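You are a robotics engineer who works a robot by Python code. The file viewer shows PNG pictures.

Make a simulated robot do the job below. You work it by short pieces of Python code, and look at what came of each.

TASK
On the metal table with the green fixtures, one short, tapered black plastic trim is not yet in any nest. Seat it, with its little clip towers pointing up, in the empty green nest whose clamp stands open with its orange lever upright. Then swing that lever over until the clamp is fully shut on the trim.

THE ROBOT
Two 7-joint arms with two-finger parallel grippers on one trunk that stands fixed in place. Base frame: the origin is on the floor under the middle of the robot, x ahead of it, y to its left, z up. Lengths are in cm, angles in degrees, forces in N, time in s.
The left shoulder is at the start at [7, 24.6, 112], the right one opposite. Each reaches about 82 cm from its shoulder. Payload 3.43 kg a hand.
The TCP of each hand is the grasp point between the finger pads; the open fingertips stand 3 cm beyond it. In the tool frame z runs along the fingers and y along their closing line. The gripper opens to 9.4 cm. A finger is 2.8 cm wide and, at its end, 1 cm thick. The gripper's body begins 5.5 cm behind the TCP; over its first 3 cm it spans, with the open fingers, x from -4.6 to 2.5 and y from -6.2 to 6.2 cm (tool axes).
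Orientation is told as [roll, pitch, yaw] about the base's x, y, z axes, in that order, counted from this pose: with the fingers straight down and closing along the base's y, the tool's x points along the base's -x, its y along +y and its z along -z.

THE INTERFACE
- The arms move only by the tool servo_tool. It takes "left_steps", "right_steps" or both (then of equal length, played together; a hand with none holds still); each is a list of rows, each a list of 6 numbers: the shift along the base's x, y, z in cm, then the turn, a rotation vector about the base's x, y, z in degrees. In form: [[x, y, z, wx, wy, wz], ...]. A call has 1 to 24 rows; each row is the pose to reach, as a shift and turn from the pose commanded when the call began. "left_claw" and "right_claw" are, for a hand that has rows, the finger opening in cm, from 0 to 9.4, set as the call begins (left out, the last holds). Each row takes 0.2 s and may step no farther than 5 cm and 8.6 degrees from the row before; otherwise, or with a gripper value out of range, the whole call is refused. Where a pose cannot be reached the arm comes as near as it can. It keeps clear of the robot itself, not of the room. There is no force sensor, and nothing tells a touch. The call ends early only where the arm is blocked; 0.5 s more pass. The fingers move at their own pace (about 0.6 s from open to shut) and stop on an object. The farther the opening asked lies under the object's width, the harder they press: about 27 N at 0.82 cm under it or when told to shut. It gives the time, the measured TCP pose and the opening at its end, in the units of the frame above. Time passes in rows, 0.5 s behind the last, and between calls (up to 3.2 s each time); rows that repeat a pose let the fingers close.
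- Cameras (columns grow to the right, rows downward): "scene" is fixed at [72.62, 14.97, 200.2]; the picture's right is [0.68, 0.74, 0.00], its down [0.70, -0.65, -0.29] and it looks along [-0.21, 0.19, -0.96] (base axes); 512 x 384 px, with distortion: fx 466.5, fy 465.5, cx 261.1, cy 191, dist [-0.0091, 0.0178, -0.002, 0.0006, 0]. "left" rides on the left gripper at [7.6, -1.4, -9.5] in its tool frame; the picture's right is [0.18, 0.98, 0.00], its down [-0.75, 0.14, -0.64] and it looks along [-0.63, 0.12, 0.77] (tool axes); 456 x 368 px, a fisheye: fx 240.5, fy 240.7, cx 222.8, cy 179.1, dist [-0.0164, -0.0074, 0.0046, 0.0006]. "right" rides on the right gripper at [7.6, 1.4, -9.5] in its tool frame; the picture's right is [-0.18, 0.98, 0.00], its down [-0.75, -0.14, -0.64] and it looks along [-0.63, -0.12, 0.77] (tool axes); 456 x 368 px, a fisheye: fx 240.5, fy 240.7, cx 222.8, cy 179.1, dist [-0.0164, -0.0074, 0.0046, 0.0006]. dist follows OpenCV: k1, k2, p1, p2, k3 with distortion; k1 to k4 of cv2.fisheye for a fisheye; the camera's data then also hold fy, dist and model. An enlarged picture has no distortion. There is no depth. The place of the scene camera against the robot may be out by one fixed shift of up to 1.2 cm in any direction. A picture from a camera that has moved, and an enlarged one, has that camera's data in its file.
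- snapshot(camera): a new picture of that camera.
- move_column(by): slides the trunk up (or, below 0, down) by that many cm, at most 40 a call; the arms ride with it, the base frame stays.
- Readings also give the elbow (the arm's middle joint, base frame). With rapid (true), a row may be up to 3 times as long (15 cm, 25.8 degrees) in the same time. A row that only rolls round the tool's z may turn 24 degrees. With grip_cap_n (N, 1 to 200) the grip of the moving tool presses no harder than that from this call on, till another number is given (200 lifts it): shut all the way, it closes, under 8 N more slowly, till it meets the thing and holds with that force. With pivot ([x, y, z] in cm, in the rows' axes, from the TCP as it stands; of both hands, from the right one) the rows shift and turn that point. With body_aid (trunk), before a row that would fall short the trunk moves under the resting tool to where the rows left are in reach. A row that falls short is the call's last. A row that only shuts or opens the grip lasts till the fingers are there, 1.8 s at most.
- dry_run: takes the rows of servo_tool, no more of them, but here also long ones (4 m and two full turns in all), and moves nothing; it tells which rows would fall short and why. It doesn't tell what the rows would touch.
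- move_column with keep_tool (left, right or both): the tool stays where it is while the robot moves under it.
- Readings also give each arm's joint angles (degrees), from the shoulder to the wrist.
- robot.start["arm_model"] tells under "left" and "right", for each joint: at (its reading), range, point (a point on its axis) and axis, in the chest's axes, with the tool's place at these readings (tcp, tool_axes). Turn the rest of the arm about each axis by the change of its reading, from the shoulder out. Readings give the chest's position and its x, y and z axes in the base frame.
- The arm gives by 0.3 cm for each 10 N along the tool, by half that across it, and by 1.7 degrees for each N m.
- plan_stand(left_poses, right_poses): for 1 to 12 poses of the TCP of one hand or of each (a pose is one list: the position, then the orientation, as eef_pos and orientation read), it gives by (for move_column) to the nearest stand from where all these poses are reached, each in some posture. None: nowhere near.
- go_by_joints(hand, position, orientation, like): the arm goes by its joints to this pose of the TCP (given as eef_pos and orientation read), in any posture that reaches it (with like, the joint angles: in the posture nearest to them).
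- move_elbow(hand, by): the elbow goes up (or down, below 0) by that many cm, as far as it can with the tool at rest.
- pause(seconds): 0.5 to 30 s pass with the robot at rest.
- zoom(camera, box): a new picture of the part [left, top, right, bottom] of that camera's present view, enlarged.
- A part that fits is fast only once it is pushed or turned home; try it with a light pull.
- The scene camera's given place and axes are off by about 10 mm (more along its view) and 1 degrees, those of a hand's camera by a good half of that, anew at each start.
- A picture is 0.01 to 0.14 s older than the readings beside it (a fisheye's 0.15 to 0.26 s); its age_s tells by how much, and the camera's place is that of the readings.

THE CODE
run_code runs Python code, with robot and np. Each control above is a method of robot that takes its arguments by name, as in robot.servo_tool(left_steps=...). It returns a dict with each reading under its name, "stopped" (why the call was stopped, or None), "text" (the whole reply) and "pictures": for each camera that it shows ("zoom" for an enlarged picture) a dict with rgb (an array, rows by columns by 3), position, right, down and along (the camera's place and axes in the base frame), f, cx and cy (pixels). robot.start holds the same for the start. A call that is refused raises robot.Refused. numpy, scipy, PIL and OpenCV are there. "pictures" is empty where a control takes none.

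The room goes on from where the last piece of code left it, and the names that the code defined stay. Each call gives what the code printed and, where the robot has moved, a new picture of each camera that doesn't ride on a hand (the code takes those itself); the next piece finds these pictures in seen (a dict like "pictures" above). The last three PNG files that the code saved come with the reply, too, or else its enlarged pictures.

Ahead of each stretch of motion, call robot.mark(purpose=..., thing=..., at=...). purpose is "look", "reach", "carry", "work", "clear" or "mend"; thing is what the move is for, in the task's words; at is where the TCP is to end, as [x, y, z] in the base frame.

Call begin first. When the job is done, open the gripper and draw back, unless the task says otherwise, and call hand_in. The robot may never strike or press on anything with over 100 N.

Request:
begin()

```text
The code runs in /workdir/runs/start0.
time: 0.0
left_eef_pos: [36.12, 46.32, 115.33]
left_orientation: [0.0, 0.0, 0.0]
left_finger_gap: 9.41
left_joint angles: [168.5, -11.6, -48.0, 105.7, 43.5, -90.2, -24.6]
left_elbow: [14.61, 20.99, 139.95]
right_eef_pos: [52.85, -36.33, 119.59]
right_orientation: [0.0, 0.0, 0.1]
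right_finger_gap: 9.41
right_joint angles: [152.2, 38.2, 33.5, 71.1, 92.0, 121.6, 150.5]
right_elbow: [20.11, -41.02, 131.77]
trunk travel left (down, up): [-70.0, 14.0]
chest position: [-0.06, -0.01, 112.01]
chest axes: [[1.0, 0.0004, -0.0001], [-0.0004, 1.0, 0.0], [0.0001, 0.0, 1.0]]
at 0 s; pictures: scene
```

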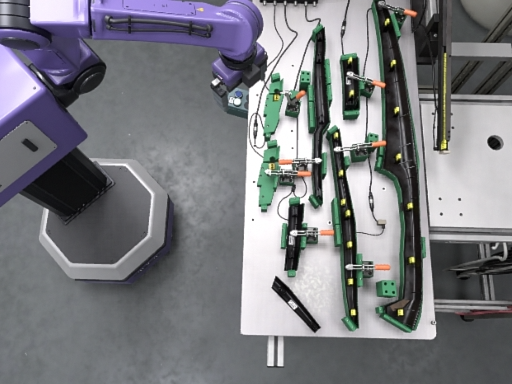

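```python
import numpy as np, json
from PIL import Image
print(robot.start.keys())
for k,v in robot.start.items():
    if k!='pictures': print(k, v)
sc=robot.start['pictures']['scene']
print({k:v for k,v in sc.items() if k!='rgb'})
z1=robot.zoom(camera='scene',box=[240,240,368,350])
z2=robot.zoom(camera='scene',box=[235,55,345,165])
z3=robot.zoom(camera='scene',box=[235,130,365,290])
print(z1['text'])
print({k:v for k,v in z1['pictures']['zoom'].items() if k!='rgb'}, z1['pictures']['zoom']['rgb'].shape)
```

```text
dict_keys(['stopped', 'text', 'time', 'left_eef_pos', 'left_orientation', 'left_finger_gap', 'left_joint angles', 'left_elbow', 'right_eef_pos', 'right_orientation', 'right_finger_gap', 'right_joint angles', 'right_elbow', 'trunk travel left (down, up)', 'chest position', 'chest axes', 'pictures', 'arm_model'])
stopped None
text time: 0.0
left_eef_pos: [36.12, 46.32, 115.33]
left_orientation: [0.0, 0.0, 0.0]
left_finger_gap: 9.41
left_joint angles: [168.5, -11.6, -48.0, 105.7, 43.5, -90.2, -24.6]
left_elbow: [14.61, 20.99, 139.95]
right_eef_pos: [52.85, -36.33, 119.59]
right_orientation: [0.0, 0.0, 0.1]
right_finger_gap: 9.41
right_joint angles: [152.2, 38.2, 33.5, 71.1, 92.0, 121.6, 150.5]
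right_elbow: [20.11, -41.02, 131.77]
trunk travel left (down, up): [-70.0, 14.0]
chest position: [-0.06, -0.01, 112.01]
chest axes: [[1.0, 0.0004, -0.0001], [-0.0004, 1.0, 0.0], [0.0001, 0.0, 1.0]]
time 0.0
left_eef_pos [36.12, 46.32, 115.33]
left_orientation [0.0, 0.0, 0.0]
left_finger_gap 9.41
left_joint angles [168.5, -11.6, -48.0, 105.7, 43.5, -90.2, -24.6]
left_elbow [14.61, 20.99, 139.95]
right_eef_pos [52.85, -36.33, 119.59]
right_orientation [0.0, 0.0, 0.1]
right_finger_gap 9.41
right_joint angles [152.2, 38.2, 33.5, 71.1, 92.0, 121.6, 150.5]
right_elbow [20.11, -41.02, 131.77]
trunk travel left (down, up) [-70.0, 14.0]
chest position [-0.06, -0.01, 112.01]
chest axes [[1.0, 0.0004, -0.0001], [-0.0004, 1.0, 0.0], [0.0001, 0.0, 1.0]]
arm_model {'left': {'at': [168.48, -11.6, -47.97, 105.66, 43.45, -90.16, -24.56], 'range': [[-66.0, 170.0], [-23.0, 147.0], [-147.0, 147.0], [2.0, 144.0], [-164.0, 164.0], [-164.0, 164.0], [-172.0, 172.0]], 'point': [[6.99, 17.71, 0.01], [6.99, 24.63, 0.01], [8.68, 22.88, 8.34], [14.68, 20.97, 27.84], [22.29, 29.05, 27.95], [36.11, 46.22, 22.33], [36.12, 46.23, 16.83]], 'axis': [[0.0, -1.0, 0.0], [-0.9799, 0.0, 0.1995], [-0.1954, 0.2011, -0.9599], [-0.701, 0.6558, 0.2801], [-0.6076, -0.7549, 0.2468], [0.3591, -0.7882, 0.4998], [-0.0009, -0.0009, 1.0]], 'slides': [False, False, False, False, False, False, False], 'tcp': [36.13, 46.24, 3.33], 'tool_axes': [[-1.0, 0.0004, -0.0009], [0.0004, 1.0, 0.0009], [0.0009, 0.0009, -1.0]]}, 'right': {'at': [152.2, 38.2, 33.54, 71.12, 92.05, 121.56, 150.54], 'range': [[-66.0, 170.0], [-23.0, 147.0], [-147.0, 147.0], [2.0, 144.0], [-164.0, 164.0], [-164.0, 164.0], [-172.0, 172.0]], 'point': [[6.99, -17.7, 0.01], [6.99, -24.63, 0.01], [10.17, -30.0, 6.05], [20.25, -41.24, 19.88], [30.77, -41.14, 23.45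], [52.77, -36.35, 26.71], [52.77, -36.35, 21.21]], 'axis': [[0.0, -1.0, 0.0], [0.8847, 0.0, -0.4662], [0.3664, -0.6184, 0.6952], [-0.2485, 0.655, 0.7136], [0.967, 0.2107, 0.1433], [0.4271, 0.7536, -0.4997], [0.001, 0.0001, -1.0]], 'slides': [False, False, False, False, False, False, False], 'tcp': [52.78, -36.35, 7.71], 'tool_axes': [[-1.0, 0.001, -0.001], [0.001, 1.0, 0.0001], [0.001, 0.0001, -1.0]]}}
{'position': array([ 72.62,  14.97, 200.2 ]), 'right': array([0.6779, 0.7352, 0.    ]), 'down': array([ 0.7043, -0.6494, -0.2866]), 'along': array([-0.2107,  0.1943, -0.958 ]), 'f': 466.5, 'cx': 261.1, 'cy': 191.0, 'fy': 465.5, 'dist': array([-0.0091,  0.0178, -0.002 ,  0.0006,  0.    ]), 'model': 'radial', 'age_s': 0.078}
3.47 times; it has an f, cx and cy of its own
{'position': array([ 72.62,  14.97, 200.2 ]), 'right': array([0.6779, 0.7352, 0.    ]), 'down': array([ 0.7043, -0.6494, -0.2866]), 'along': array([-0.2107,  0.1943, -0.958 ]), 'f': 1618.2, 'cx': 107.0, 'cy': -170.5, 'age_s': 0.078} (384, 512, 3)
at 0 s; pictures: 002_zoom.png, 003_zoom.png, 004_zoom.png
```

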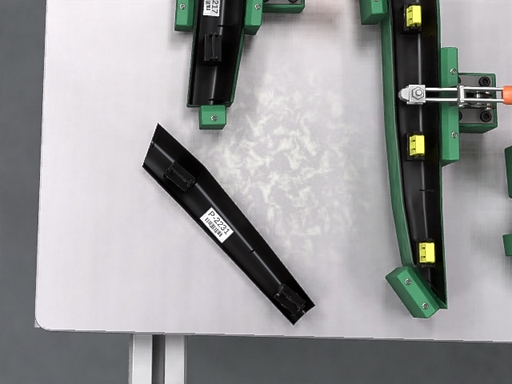

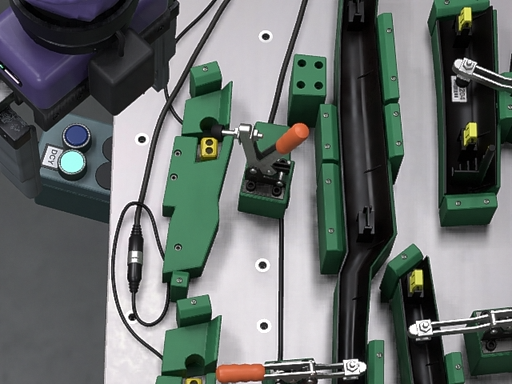

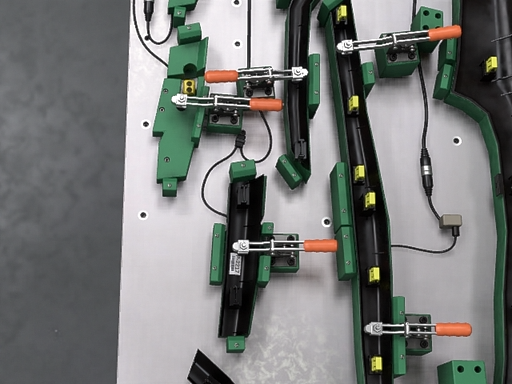

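```python
import os
def save(p,name,scale=1):
    im=Image.fromarray(p['rgb'])
    if scale!=1: im=im.resize((int(im.width*scale),int(im.height*scale)),Image.LANCZOS)
    im.save(name)
zt=robot.zoom(camera='scene',box=[255,270,340,334])['pictures']['zoom']
zn=robot.zoom(camera='scene',box=[240,68,340,143])['pictures']['zoom']
sl=robot.snapshot(camera='left')['pictures']['left']
sr=robot.snapshot(camera='right')['pictures']['right']
save(zt,'zt.png',2);save(zn,'zn.png',2)
im=Image.new('RGB',(456*2,368)); im.paste(Image.fromarray(sl['rgb']),(0,0)); im.paste(Image.fromarray(sr['rgb']),(456,0)); im.resize((456*4,368*2),Image.LANCZOS).save('hands.png')
for p in (zt,zn,sl,sr): print({k:v for k,v in p.items() if k!='rgb'})
```

```text
{'position': array([ 72.62,  14.97, 200.2 ]), 'right': array([0.6779, 0.7352, 0.    ]), 'down': array([ 0.7043, -0.6494, -0.2866]), 'along': array([-0.2107,  0.1943, -0.958 ]), 'f': 2778.4, 'cx': 38.9, 'cy': -472.1, 'age_s': 0.078}
{'position': array([ 72.62,  14.97, 200.2 ]), 'right': array([0.6779, 0.7352, 0.    ]), 'down': array([ 0.7043, -0.6494, -0.2866]), 'along': array([-0.2107,  0.1943, -0.958 ]), 'f': 2384.6, 'cx': 108.4, 'cy': 629.5, 'age_s': 0.078}
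{'position': array([ 28.59,  44.81, 124.73]), 'right': array([-1.834e-01,  9.830e-01, -4.000e-04]), 'down': array([0.7533, 0.1409, 0.6424]), 'along': array([ 0.6315,  0.1174, -0.7664]), 'f': 240.5, 'cx': 222.8, 'cy': 179.1, 'fy': 240.7, 'dist': array([-0.0164, -0.0074,  0.0046,  0.0006]), 'model': 'fisheye', 'age_s': 0.201}
{'position': array([ 45.14, -35.01, 129.32]), 'right': array([0.1846, 0.9828, 0.0016]), 'down': array([ 0.7535, -0.1426,  0.6418]), 'along': array([ 0.631 , -0.1173, -0.7669]), 'f': 240.5, 'cx': 222.8, 'cy': 179.1, 'fy': 240.7, 'dist': array([-0.0164, -0.0074,  0.0046,  0.0006]), 'model': 'fisheye', 'age_s': 0.183}
at 0 s; pictures: zt.png, zn.png, hands.png
```

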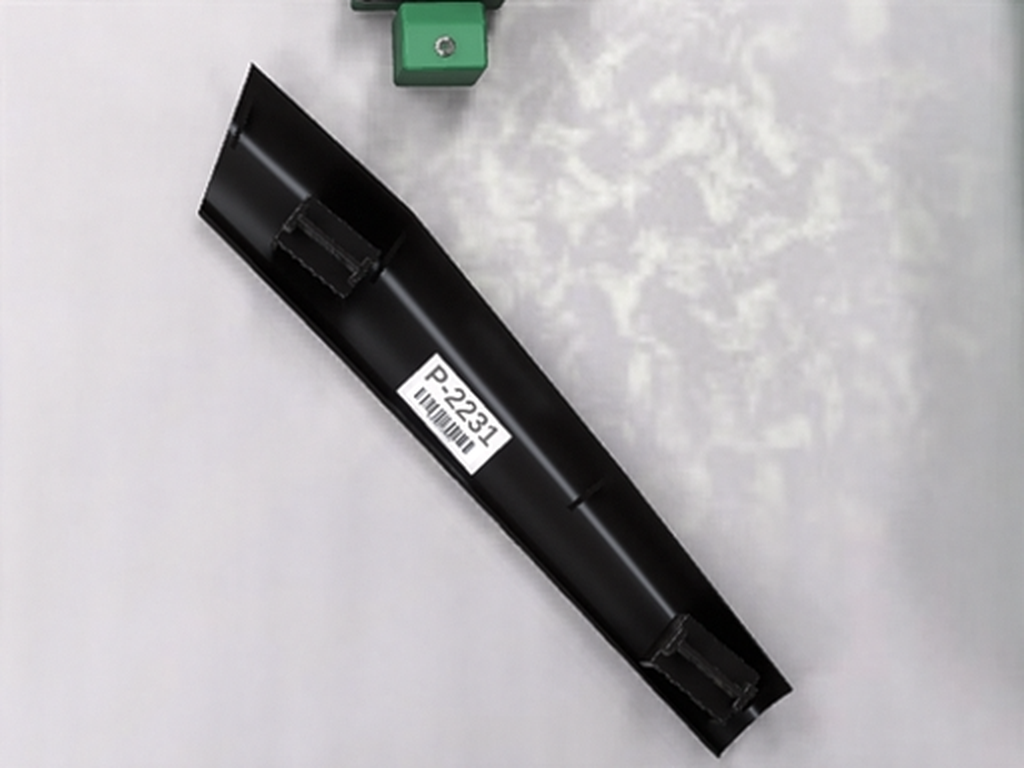

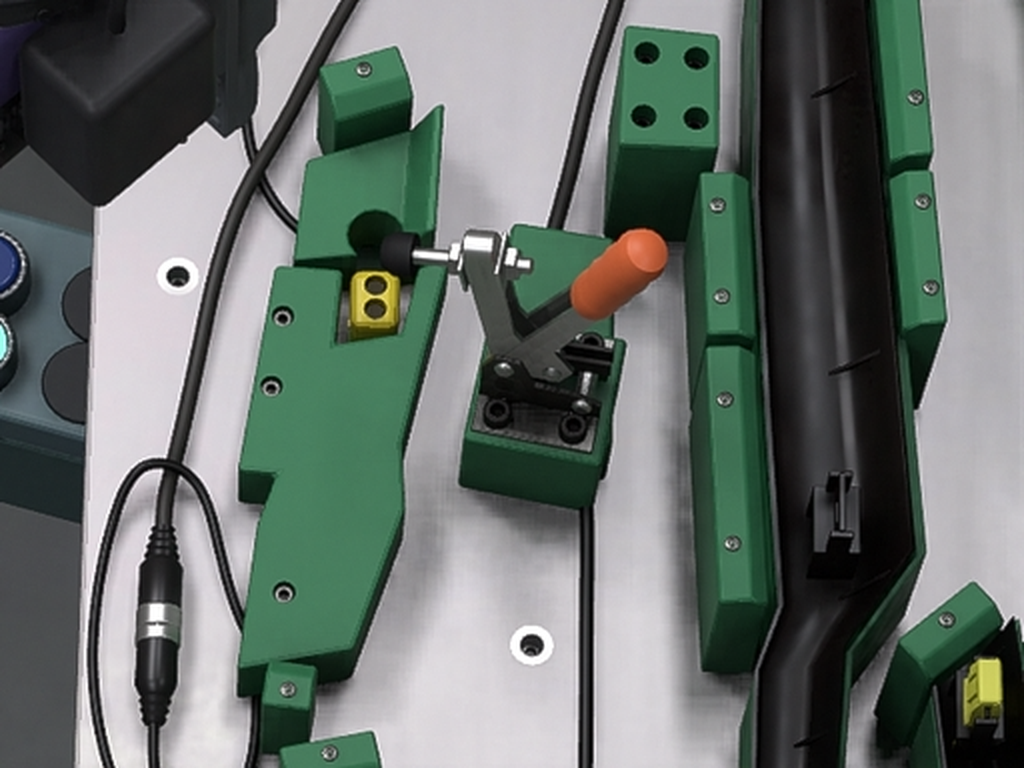

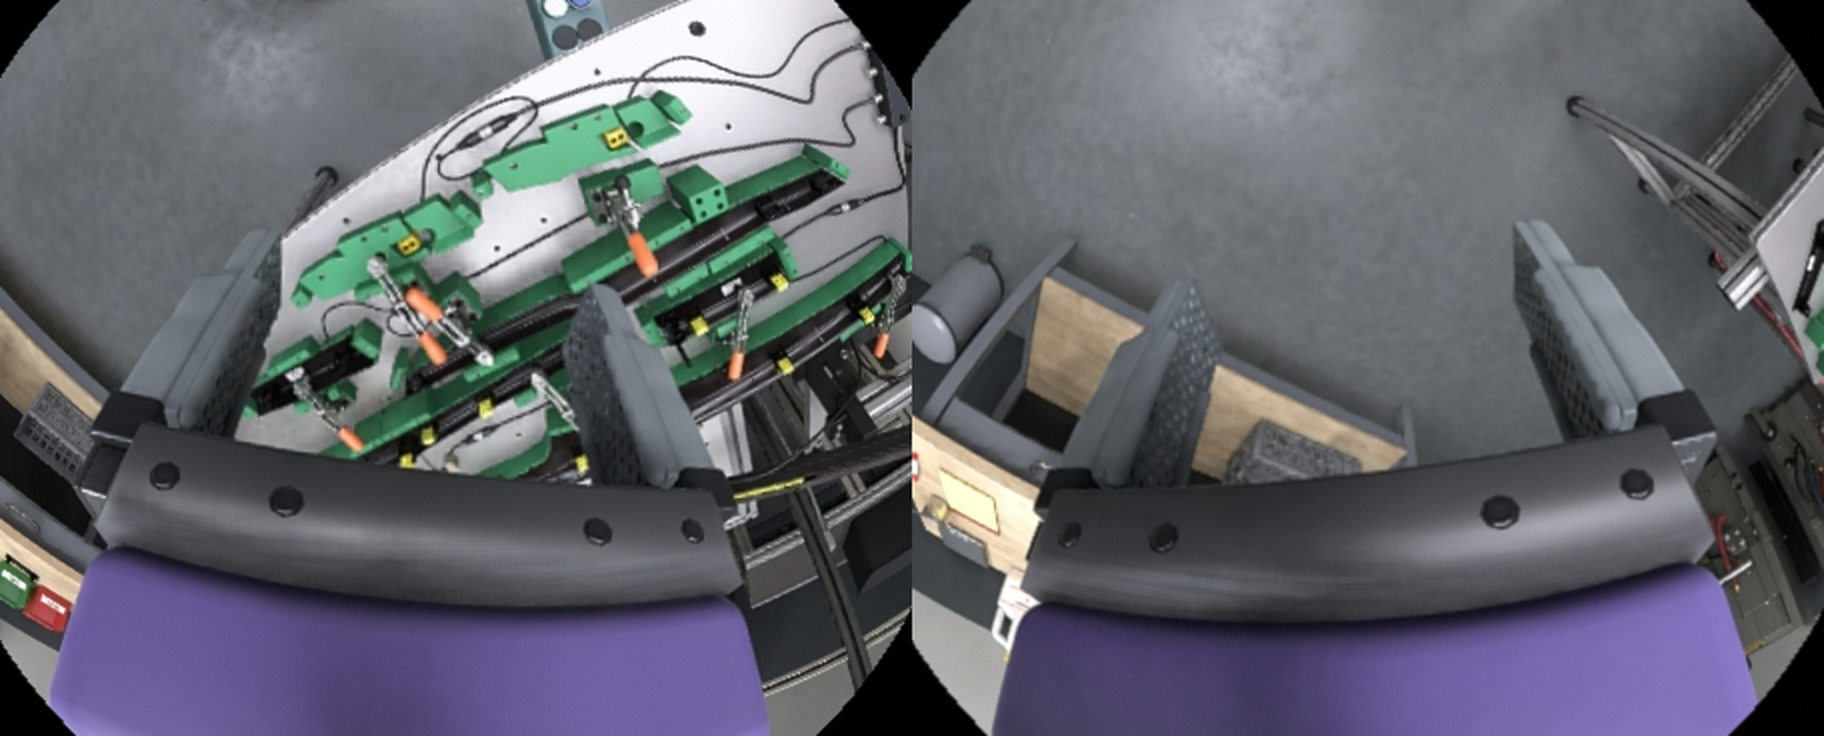

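```python
import cv2
def ray(p,u,v):
    f=p['f']; fy=p.get('fy',f)
    if p.get('model')=='fisheye':
        K=np.array([[f,0,p['cx']],[0,fy,p['cy']],[0,0,1.]])
        xy=cv2.fisheye.undistortPoints(np.array([[[u,v]]],float),K,np.array(p['dist'],float))[0,0]
    elif p.get('model')=='radial':
        K=np.array([[f,0,p['cx']],[0,fy,p['cy']],[0,0,1.]])
        xy=cv2.undistortPoints(np.array([[[u,v]]],float),K,np.array(p['dist'],float))[0,0]
    else: xy=((u-p['cx'])/f,(v-p['cy'])/fy)
    d=np.array(p['right'])*xy[0]+np.array(p['down'])*xy[1]+np.array(p['along'])
    return np.array(p['position'],float),d/np.linalg.norm(d)
def onz(p,u,v,z):
    o,d=ray(p,u,v); return o+d*(z-o[2])/d[2]
def tri(*obs):
    A=np.zeros((3,3));b=np.zeros(3);rs=[]
    for p,u,v in obs:
        o,d=ray(p,u,v);M=np.eye(3)-np.outer(d,d);A+=M;b+=M@o;rs.append((o,M))
    X=np.linalg.solve(A,b)
    return X,[round(float(np.linalg.norm(M@(X-o))),2) for o,M in rs]
def proj(p,X):
    X=np.atleast_2d(np.array(X,float))-np.array(p['position'])
    c=np.stack([X@p['right'],X@p['down'],X@p['along']],1)
    f=p['f']; fy=p.get('fy',f)
    K=np.array([[f,0,p['cx']],[0,fy,p['cy']],[0,0,1.]])
    if p.get('model')=='fisheye':
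        return cv2.fisheye.projectPoints(c[None],np.zeros(3),np.zeros(3),K,np.array(p['dist'],float))[0][0]
    if p.get('model')=='radial':
        return cv2.projectPoints(c,np.zeros(3),np.zeros(3),K,np.array(p['dist'],float))[0][:,0]
    return np.stack([f*c[:,0]/c[:,2]+p['cx'],fy*c[:,1]/c[:,2]+p['cy']],1)
np.set_printoptions(precision=2,suppress=True)
zl=robot.zoom(camera='left',box=[225,30,365,143])['pictures']['zoom']
print({k:v for k,v in zl.items() if k!='rgb'},zl['rgb'].shape)
save(zl,'zl.png',2)
zl2=robot.zoom(camera='left',box=[135,75,275,188])['pictures']['zoom']
save(zl2,'zl2.png',2)
zs2=robot.zoom(camera='scene',box=[240,135,340,215])['pictures']['zoom']
save(zs2,'zs2.png',2)
```

```text
{'position': array([ 28.59,  44.81, 124.73]), 'right': array([-0.18,  0.98, -0.  ]), 'down': array([0.75, 0.14, 0.64]), 'along': array([ 0.63,  0.12, -0.77]), 'f': 565.1, 'cx': -5.5, 'cy': 512.1, 'age_s': 0.201} (456, 456, 3)
at 0 s; pictures: zl.png, zl2.png, zs2.png
```

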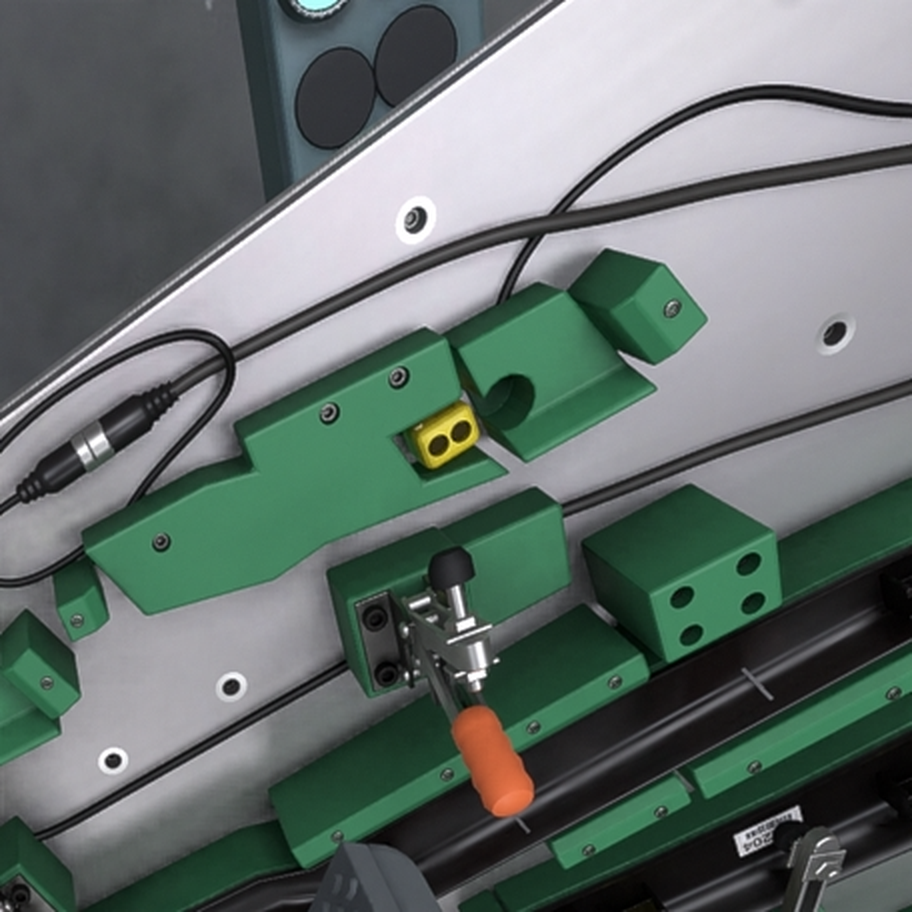

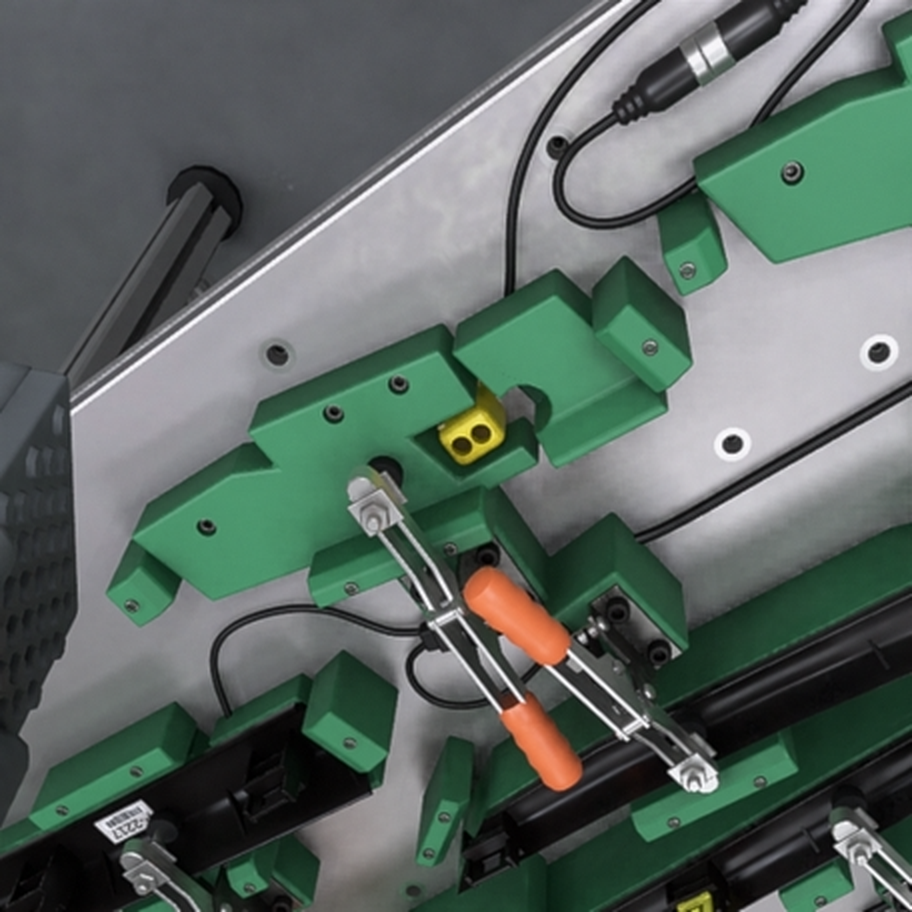

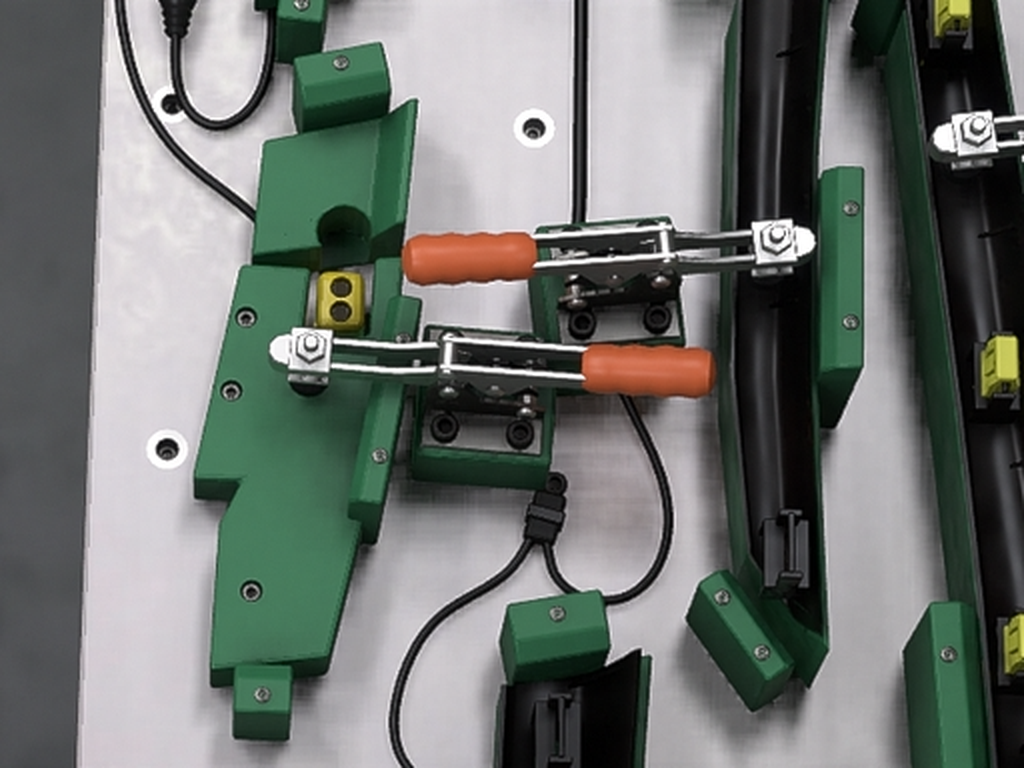

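```python
def h(U,V,s=2): return ((U+.5)/s-.5,(V+.5)/s-.5)
M={'hole1':((177,275),(415,219)),'hole2':((531,645),(231,687)),'sa':((282,316),(399,377)),'sb':((270,386),(329,412)),'sc':((284,592),(161,542)),
'stopfar':((364,69),(672,308)),'stopnear':((288,689),(77,621)),'y1':((376,286),(460,429)),'y2':((375,308),(438,445)),'handle':((645,252),(512,797)),
'b1':((646,53),(748,564)),'b2':((696,57),(754,603)),'b3':((643,116),(681,596)),'b4':((695,118),(690,635)),'w1':((717,204),(614,682)),'w2':((722,296),(533,727)),'w3':((724,399),(447,775)),'w4':((732,543),(338,836)),'tip':((443,105),(657,387))}
for k,(a,b) in M.items():
    print(k,*tri((zn,*h(*a)),(zl,*h(*b))))
M2={'hole':((167,449),(277,354)),'hole3':((534,128),(732,444)),'sa':((246,317),(399,383)),'sb':((231,391),(334,413)),'sc':((251,591),(207,526)),'stopfar':((341,62),(650,347)),'stopnear':((262,694),(131,605)),'nut':((311,343),(374,519))}
for k,(a,b) in M2.items():
    print(k,*tri((zs2,*h(*a)),(zl2,*h(*b))))
```

```text
hole1 [29.19 54.33 92.36] [0.68, 0.68]
hole2 [41.84 54.63 89.85] [0.54, 0.54]
sa [32.21 55.   93.48] [0.59, 0.59]
sb [33.28 53.71 92.99] [0.65, 0.65]
sc [37.31 50.61 91.83] [0.73, 0.73]
stopfar [29.67 59.63 96.28] [0.22, 0.22]
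stopnear [39.57 48.68 92.64] [0.76, 0.76]
y1 [33.08 57.21 93.26] [0.44, 0.44]
y2 [33.52 56.8  93.27] [0.47, 0.47]
handle [ 39.33  59.38 100.36] [0.18, 0.18]
b1 [34.15 64.77 96.27] [0.04, 0.04]
b2 [35.02 65.65 96.1 ] [0.07, 0.07]
b3 [35.23 63.69 96.02] [0.03, 0.03]
b4 [36.12 64.6  95.91] [0.01, 0.01]
w1 [37.89 63.78 95.13] [0.05, 0.05]
w2 [39.63 62.36 94.77] [0.14, 0.14]
w3 [41.57 60.65 94.52] [0.23, 0.23]
w4 [44.33 58.4  94.02] [0.33, 0.33]
tip [31.21 60.91 94.97] [0.18, 0.18]
hole [45.3  38.83 88.03] [0.86, 0.86]
hole3 [45.28 51.64 89.24] [0.58, 0.58]
sa [44.5  42.31 90.3 ] [0.82, 0.82]
sb [45.72 40.69 90.12] [0.84, 0.84]
sc [49.99 37.42 89.8 ] [0.8, 0.8]
stopfar [41.49 48.25 92.69] [0.72, 0.72]
stopnear [52.37 35.55 90.82] [0.77, 0.77]
nut [46.87 42.27 93.32] [0.76, 0.76]
at 0 s; pictures: none, as the robot has not moved
```

```python
from scipy.optimize import least_squares
from scipy.spatial.transform import Rotation as Rot
def corr(p,e,frame=None):
    q=dict(p); R=np.stack([p['right'],p['down'],p['along']],1)
    U,_,Vt=np.linalg.svd(R); R=U@Vt
    R2=R@Rot.from_rotvec(np.radians(e[3:6])).as_matrix()
    q['position']=np.array(p['position'])+R@e[:3]
    q['right'],q['down'],q['along']=R2[:,0],R2[:,1],R2[:,2]
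    return q
obs=[]
for k,(a,b) in M.items(): obs+= [(k,'s',zn,h(*a)),(k,'l',zl,h(*b))]
for k,(a,b) in M2.items(): obs+= [('2'+k,'s',zs2,h(*a)),('2'+k,'l',zl2,h(*b))]
names=sorted({o[0] for o in obs})
X0={n:tri(*[(o[2],*o[3]) for o in obs if o[0]==n])[0] for n in names}
tab=['hole1','hole2','2hole','2hole3']
def res(x):
    es,el,zt_=x[:6],x[6:12],x[12]; P=dict(zip(names,x[13:].reshape(-1,3)))
    r=[]
    for n,c,p,uv in obs:
        r+=list((proj(corr(p,es if c=='s' else el),P[n])[0]-uv)/0.7)
    r+=list(es[:3]/0.8)+list(es[3:]/0.7)+list(el[:3]/0.4)+list(el[3:]/0.4)
    r+=[(P[n][2]-zt_)/0.03 for n in tab]
    for g in (['b1','b2','b3','b4'],['w1','w2'],['w3','w4']):
        r+=[(P[n][2]-P[g[0]][2])/0.1 for n in g[1:]]
    return np.array(r)
x0=np.r_[np.zeros(12),89,np.concatenate([X0[n] for n in names])]
s=least_squares(res,x0)
print(s.cost,s.x[:13]); 
cov=np.linalg.inv(s.jac.T@s.jac); print(np.sqrt(np.diag(cov))[:13])
for n,P in zip(names,s.x[13:].reshape(-1,3)): print(n,P)
print(s.fun[:len(obs)*2].reshape(-1,4)*0.7)
zf=robot.zoom(camera='scene',box=[255,195,340,280])['pictures']['zoom']; save(zf,'zf.png',2)
```

```text
4.123434269558189 [ 0.62 -0.22 -0.01 -0.54  0.66  1.   -0.14 -0.08 -0.05  0.04  0.23 -0.1
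 86.07]
[0.58 0.57 0.78 0.26 0.3  0.35 0.38 0.39 0.38 0.34 0.31 0.29 0.66]
2hole [46.52 39.31 86.07]
2hole3 [46.8  52.89 86.07]
2nut [48.23 42.85 91.36]
2sa [45.78 42.94 88.09]
2sb [47.   41.23 88.1 ]
2sc [51.31 37.81 88.1 ]
2stopfar [42.78 49.3  89.79]
2stopnear [53.7  35.87 89.32]
b1 [34.95 68.19 91.23]
b2 [35.92 69.04 91.24]
b3 [36.16 66.85 91.2 ]
b4 [37.14 67.76 91.24]
handle [40.69 61.63 96.9 ]
hole1 [29.24 56.96 86.07]
hole2 [43.23 56.28 86.07]
sa [32.74 57.42 88.09]
sb [33.96 55.79 88.09]
sc [38.37 52.03 88.11]
stopfar [29.7  63.27 89.72]
stopnear [40.77 49.82 89.51]
tip [31.53 64.41 88.82]
w1 [39.08 66.67 90.68]
w2 [40.97 64.92 90.66]
w3 [43.04 62.9  90.7 ]
w4 [45.94 60.24 90.67]
y1 [33.71 59.88 87.8 ]
y2 [34.2  59.35 87.98]
[[-0.11  0.13  0.17  0.05]
 [ 0.09 -0.02 -0.09 -0.11]
 [ 0.16 -0.15 -0.23 -0.1 ]
 [ 0.08 -0.07 -0.11 -0.05]
 [-0.01  0.01  0.01  0.01]
 [ 0.03 -0.05 -0.05 -0.01]
 [ 0.15 -0.09 -0.2  -0.1 ]
 [-0.1   0.12  0.17  0.06]
 [-0.05  0.06  0.08  0.03]
 [ 0.11 -0.18 -0.22 -0.07]
 [ 0.07 -0.08 -0.1  -0.06]
 [ 0.09 -0.1  -0.14 -0.08]
 [-0.13 -0.01  0.08  0.16]
 [-0.02  0.16  0.15 -0.01]
 [-0.05  0.32  0.32 -0.03]
 [-0.14  0.06  0.15  0.17]
 [ 0.14 -0.01 -0.11 -0.19]
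 [ 0.07 -0.24 -0.31  0.04]
 [-0.    0.01  0.01  0.  ]
 [-0.21 -0.01  0.12  0.18]
 [-0.18  0.16  0.24  0.09]
 [-0.02  0.01  0.02  0.01]
 [ 0.18 -0.07 -0.17 -0.11]
 [ 0.12 -0.04 -0.11 -0.07]
 [-0.05  0.03  0.05  0.03]
 [-0.05  0.02  0.05  0.03]
 [-0.16  0.07  0.15  0.09]]
at 0 s; pictures: zf.png
```

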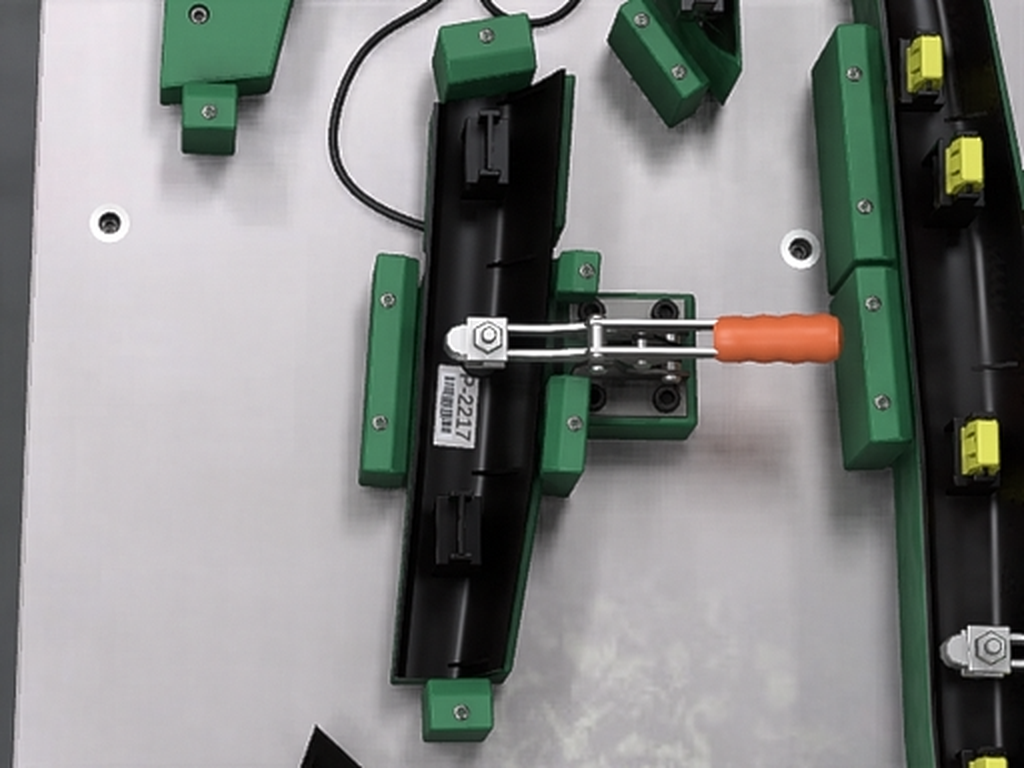

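```python
es=s.x[:6].copy(); el=s.x[6:12].copy()
ztc=corr(zt,es); znc=corr(zn,es)
for n,uv,z in [('tip',(252,63),87.5),('wideL',(200,212),87),('kink',(413,212),87.5),('narR',(792,688),87.3),('narL',(720,757),87),('tow1',(328,248),88),('tow2',(700,668),88),('label',(455,413),86.3)]:
    print(n,onz(ztc,*h(*uv),z))
for n,uv,z in [('farL',(309,160),88.1),('tip',(443,105),88.8),('L1',(296,260),88.1),('L2',(276,268),88.1),('L3',(240,468),88.1),('L4',(277,475),88.1),('L5',(240,665),88.1),('R5',(352,650),88.1),('R4',(403,510),88.1),('R3',(402,455),88.1),('R2',(446,268),88.1)]:
    print(n,onz(znc,*h(*uv),z))
a=robot.zoom(camera='left',box=[280,35,356,100])['pictures']['zoom']; save(a,'a.png',2)
b=robot.zoom(camera='left',box=[280,70,345,145])['pictures']['zoom']; save(b,'b.png',2)
c=robot.zoom(camera='left',box=[228,50,300,110])['pictures']['zoom']; save(c,'c.png',2)
zla,zlb,zlc=a,b,c
```

```text
tip [67.45 26.59 87.5 ]
wideL [68.81 23.83 87.  ]
kink [71.77 26.86 87.5 ]
narR [83.37 25.79 87.3 ]
narL [83.32 23.88 87.  ]
tow1 [71.11 25.1  88.  ]
tow2 [81.81 24.71 88.  ]
label [75.14 24.81 86.3 ]
farL [29.98 61.05 88.1 ]
tip [31.52 64.42 88.8 ]
L1 [31.84 58.78 88.1 ]
L2 [31.64 58.24 88.1 ]
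L3 [35.1  53.62 88.1 ]
L4 [35.9  54.17 88.1 ]
L5 [39.04 49.82 88.1 ]
R5 [40.71 52.17 88.1 ]
R4 [38.83 55.82 88.1 ]
R3 [37.71 56.89 88.1 ]
R2 [34.7  61.45 88.1 ]
at 0 s; pictures: a.png, b.png, c.png
```

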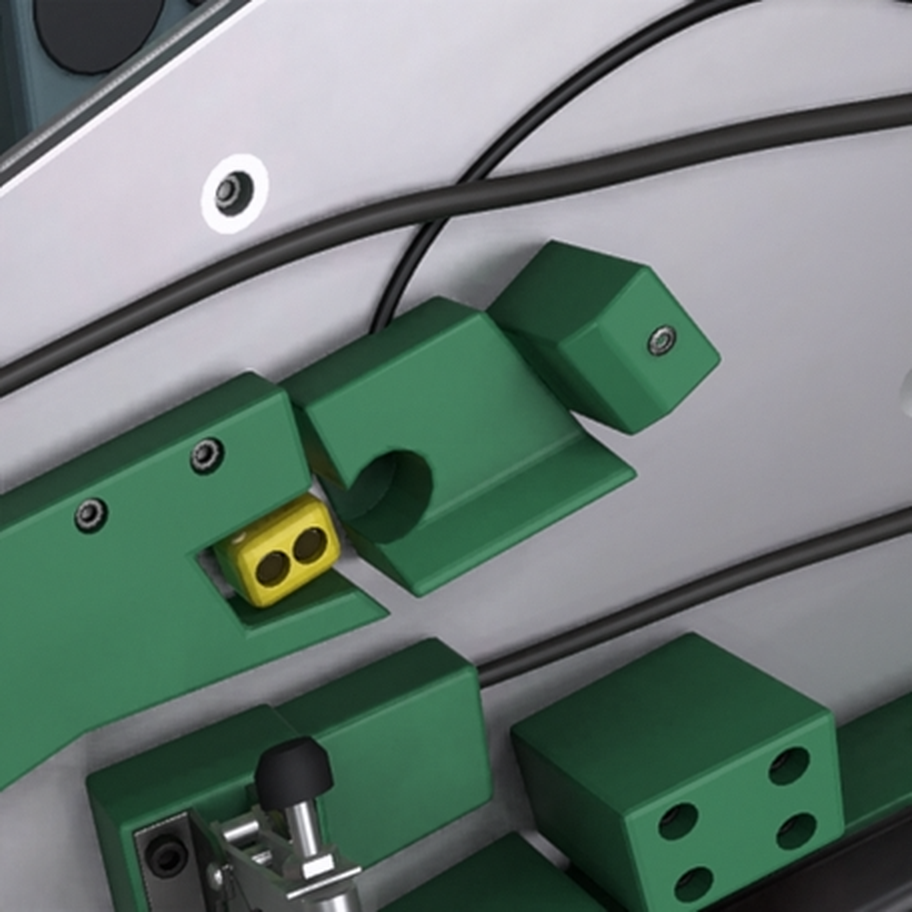

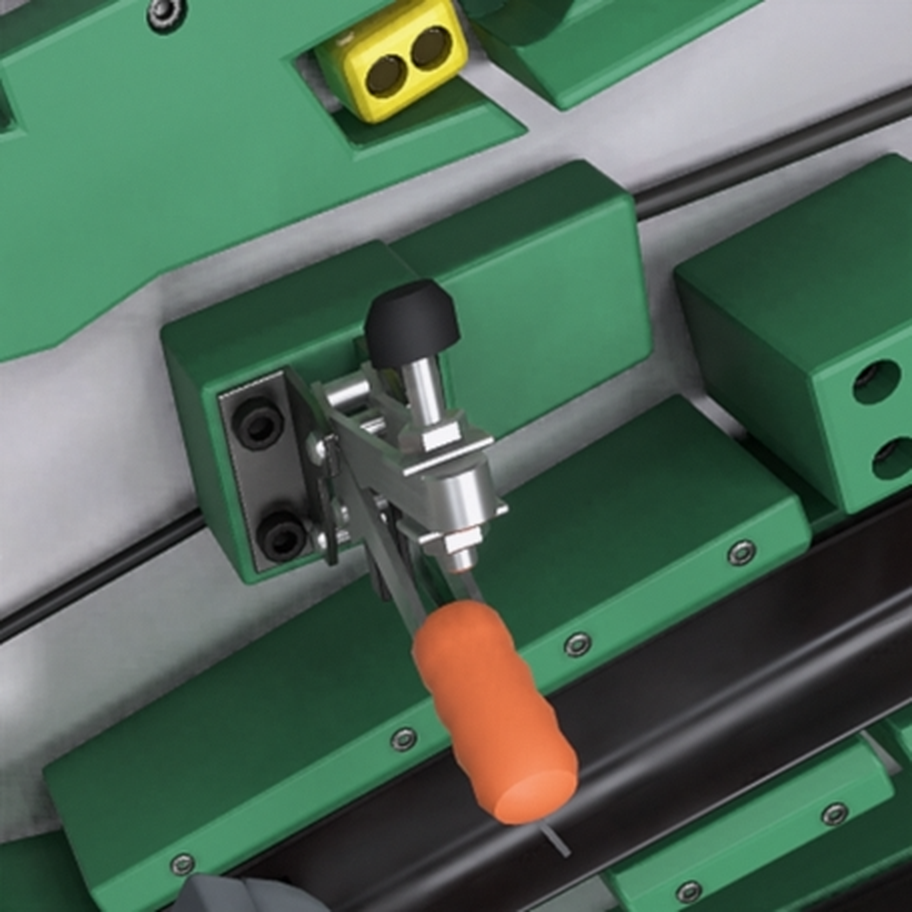

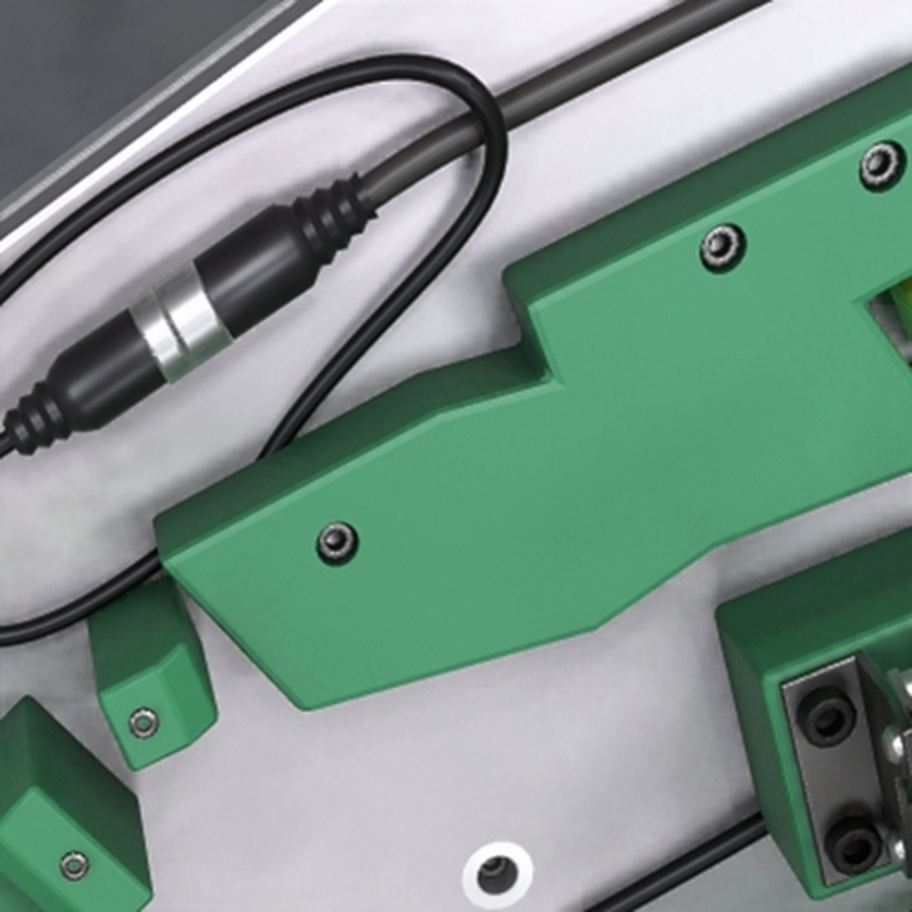

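```python
zlbc=corr(zlb,el); zlac=corr(zla,el); zlcc=corr(zlc,el)
C={'rubber':((384,251),(410,298)),'spindle_end':((531,264),(462,566)),'armtop':((481,240),(452,495)),'rivA':((503,371),(318,447)),'rivB':((581,406),(322,543)),'scr1':((497,410),(258,420)),'scr2':((573,427),(282,538)),'handle':((645,250),(535,797))}
CP={}
for k,(a,b) in C.items():
    X,e=tri((znc,*h(*a)),(zlbc,*h(*b))); CP[k]=X; print(k,X,e)
d=CP['scr2']-CP['scr1']; print(np.degrees(np.arctan2(d[1],d[0])))
d=CP['handle']-CP['rubber']; print(np.degrees(np.arctan2(d[1],d[0])))
for x in (72,73.5,75):
  for pitch in (0,-10,-15,-20,-25):
    try:
        r=robot.plan_stand(left_poses=[[x,24.9,89.3,0,pitch,0]])
        print(x,pitch,r['text'][:200])
    except Exception as e: print(x,pitch,e)
```

```text
rubber [35.54 58.06 94.65] [0.06, 0.06]
spindle_end [38.51 60.07 95.33] [0.0, 0.0]
armtop [37.44 59.29 95.93] [0.09, 0.09]
rivA [38.69 59.37 90.89] [0.04, 0.04]
rivB [40.43 60.53 89.86] [0.04, 0.04]
scr1 [38.91 59.   89.43] [0.03, 0.03]
scr2 [40.6  60.08 89.49] [0.0, 0.0]
handle [40.74 61.55 97.19] [0.02, 0.02]
32.5449669015236
33.81462198554739
72 0 by: None
72 -10 by: None
72 -15 by: None
72 -20 by: 0.0
72 -25 by: 0.0
73.5 0 by: None
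73.5 -10 by: None
73.5 -15 by: None
73.5 -20 by: None
73.5 -25 by: 0.0
75 0 by: None
75 -10 by: None
75 -15 by: None
75 -20 by: None
75 -25 by: None
at 0 s; pictures: scene
```

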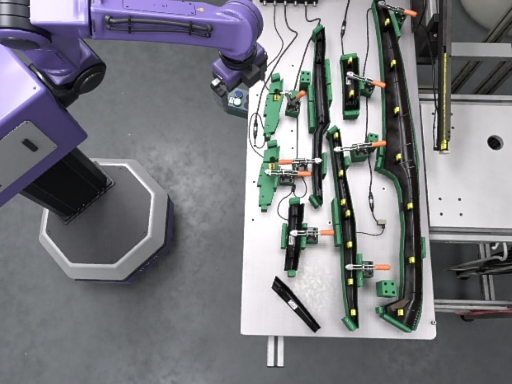

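```python
AM=robot.start['arm_model']['left']
def fk(q,chest=np.array([-0.06,-0.01,112.01]),full=False):
    R=np.eye(3);t=np.zeros(3);pts=[]
    for i in range(7):
        a=np.array(AM['axis'][i]);a/=np.linalg.norm(a);p=np.array(AM['point'][i])
        pts.append(R@p+t+chest)
        Ri=Rot.from_rotvec(a*np.radians(q[i]-AM['at'][i])).as_matrix()
        t=t+R@(p-Ri@p);R=R@Ri
    P=R@np.array(AM['tcp'])+t+chest; Rt=R@np.array(AM['tool_axes']).T
    return (P,Rt,np.array(pts)) if full else (P,Rt)
R0=np.diag([-1.,1,-1])
def ori2R(o): return Rot.from_euler('xyz',o,degrees=True).as_matrix()@R0
def R2ori(R): return Rot.from_matrix(R@R0).as_euler('xyz',degrees=True)
q0=np.array(AM['at'])
for e in (2,10,20,30,40,60):
    q=q0.copy();q[3]=e;P,R,pts=fk(q,full=True);print(e,np.linalg.norm(pts[5]-pts[1]))
P0=np.array(robot.start['left_eef_pos']);
def row(Pfrom,Rfrom,P,R):
    return list(map(float,np.r_[np.array(P)-Pfrom,np.degrees(Rot.from_matrix(R@Rfrom.T).as_rotvec())]))
for x,pitch in [(72,-15),(72,-20),(73.5,-20),(73.5,-25),(75,-25),(75,-30)]:
    R=ori2R([0,pitch,0])
    r=robot.dry_run(left_steps=[row(P0,R0,[x-6,24.9,101],R),row(P0,R0,[x,24.9,89.2],R)])
    print(x,pitch,r['text'])
```

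```text
2 62.488990629376296
10 62.67532227328109
20 62.48106275809661
30 61.813737804622896
40 60.67850689143041
60 57.043041718322414
72 -15 every row is in reach
72 -20 every row is in reach
73.5 -20 every row is in reach
73.5 -25 every row is in reach
75 -25 every row is in reach
75 -30 every row is in reach
at 0 s; pictures: scene
```

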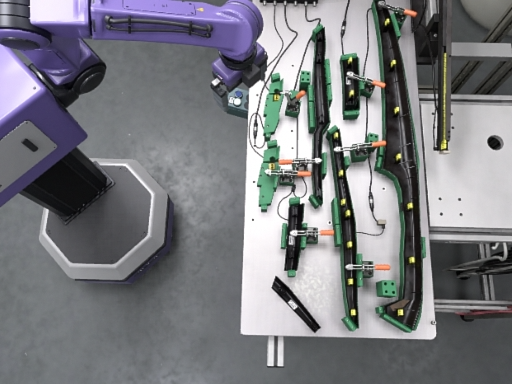

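```python
VIEWS={}
def grab(name,boxes,cam='left'):
    out=[robot.zoom(camera=cam,box=list(map(int,b)))['pictures']['zoom'] for b in boxes]
    VIEWS.setdefault(name,[]).extend(out); return out
grab('v0',[[x,y,x+80,y+70] for x in range(130,400,55) for y in range(0,190,48)])
VIEWS['v0full']=sl
grab('s0',[[x,y,x+86,y+64] for x in range(232,400,64) for y in range(20,300,50)],'scene')
CUR={'P':P0.copy(),'R':ori2R(robot.start['left_orientation'])}
from scipy.spatial.transform import Slerp
LOG=[]
def send(poses,**kw):
    rows=[row(CUR['P'],CUR['R'],P,R) for P,R in poses]
    r=robot.servo_tool(left_steps=rows,**kw)
    CUR['P'],CUR['R']=np.array(poses[-1][0],float),poses[-1][1]
    LOG.append(r); print(r['text']); print('stopped:',r['stopped'],' commanded',CUR['P'],R2ori(CUR['R']))
    return r
def ease(n):
    t=np.arange(1,n+1)/n; return 0.5*t+0.5*(3*t**2-2*t**3)
def line(P1,R1,n,P=None,R=None):
    P=CUR['P'] if P is None else P; R=CUR['R'] if R is None else R
    sl_=Slerp([0,1],Rot.from_matrix([R,R1]))
    return [(P+(np.array(P1)-P)*t,sl_(min(t,1)).as_matrix()) for t in ease(n)]
def dry(poses):
    return robot.dry_run(left_steps=[row(CUR['P'],CUR['R'],P,R) for P,R in poses])['text']
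Pa=np.array([64.5,26.5,103.0]);Ra=ori2R([0,-20,0])
path=line(Pa,Ra,11)
print(dry(path))
robot.mark(purpose='reach',thing='short tapered black trim',at=[72.0,25.3,89.5])
r=send(path,left_claw=5.6)
sn=robot.snapshot(camera='left')['pictures']['left']; VIEWS['v1full']=sn; save(sn,'a.png',2)
```

```text
every row is in reach
time: 3.0
left_eef_pos: [64.5, 26.46, 102.89]
left_orientation: [-0.2, -19.8, 0.2]
left_finger_gap: 5.61
left_joint angles: [140.6, -12.1, -16.5, 79.7, 43.1, -54.1, -4.6]
left_elbow: [27.31, 19.39, 132.49]
right_eef_pos: [52.83, -36.34, 119.59]
right_orientation: [0.0, -0.1, 0.1]
right_finger_gap: 9.41
right_joint angles: [152.1, 38.2, 33.6, 71.2, 92.1, 121.4, 150.6]
right_elbow: [20.27, -41.21, 132.01]
left joints allow a turn about the tool's z of: [220.0, -50.0]
trunk travel left (down, up): [-70.0, 14.0]
chest position: [-0.06, -0.03, 112.09]
chest axes: [[1.0, 0.0, 0.0001], [0.0, 1.0, 0.0], [-0.0001, 0.0, 1.0]]
stopped: None  commanded [ 64.5  26.5 103. ] [  0. -20.   0.]
at 3 s; pictures: scene, a.png
```

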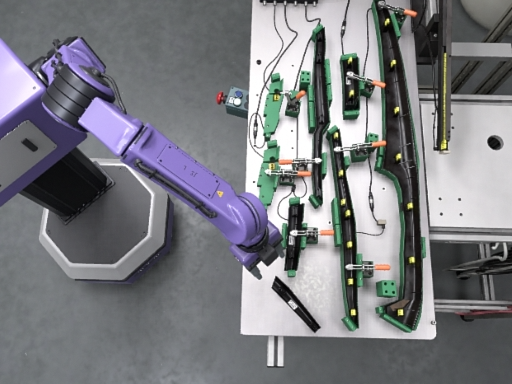

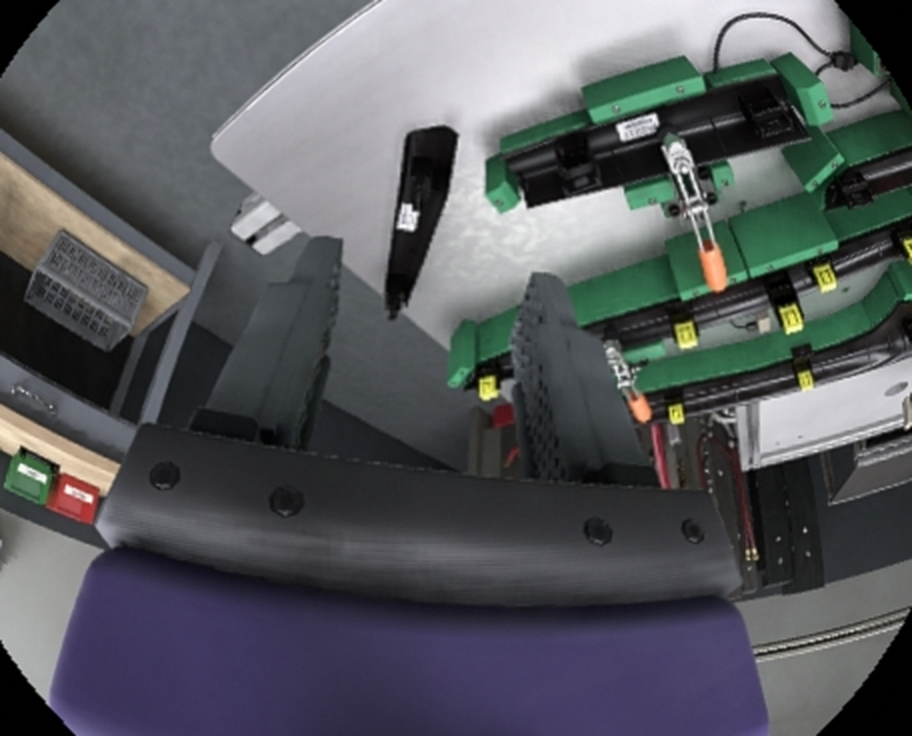

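```python
def gam(p,g=0.5):
    q=dict(p); q['rgb']=(255*(p['rgb']/255.)**g).astype(np.uint8); return q
t1,t1b,t1c=grab('v1',[[160,55,265,165],[185,55,245,115],[235,20,425,150]])
grab('v1',[[x,y,x+80,y+70] for x in range(90,400,55) for y in range(0,190,48)])
save(gam(t1),'a.png',2);save(gam(t1b),'b.png',2);save(t1c,'c.png',2)
```

```text
at 3 s; pictures: a.png, b.png, c.png
```

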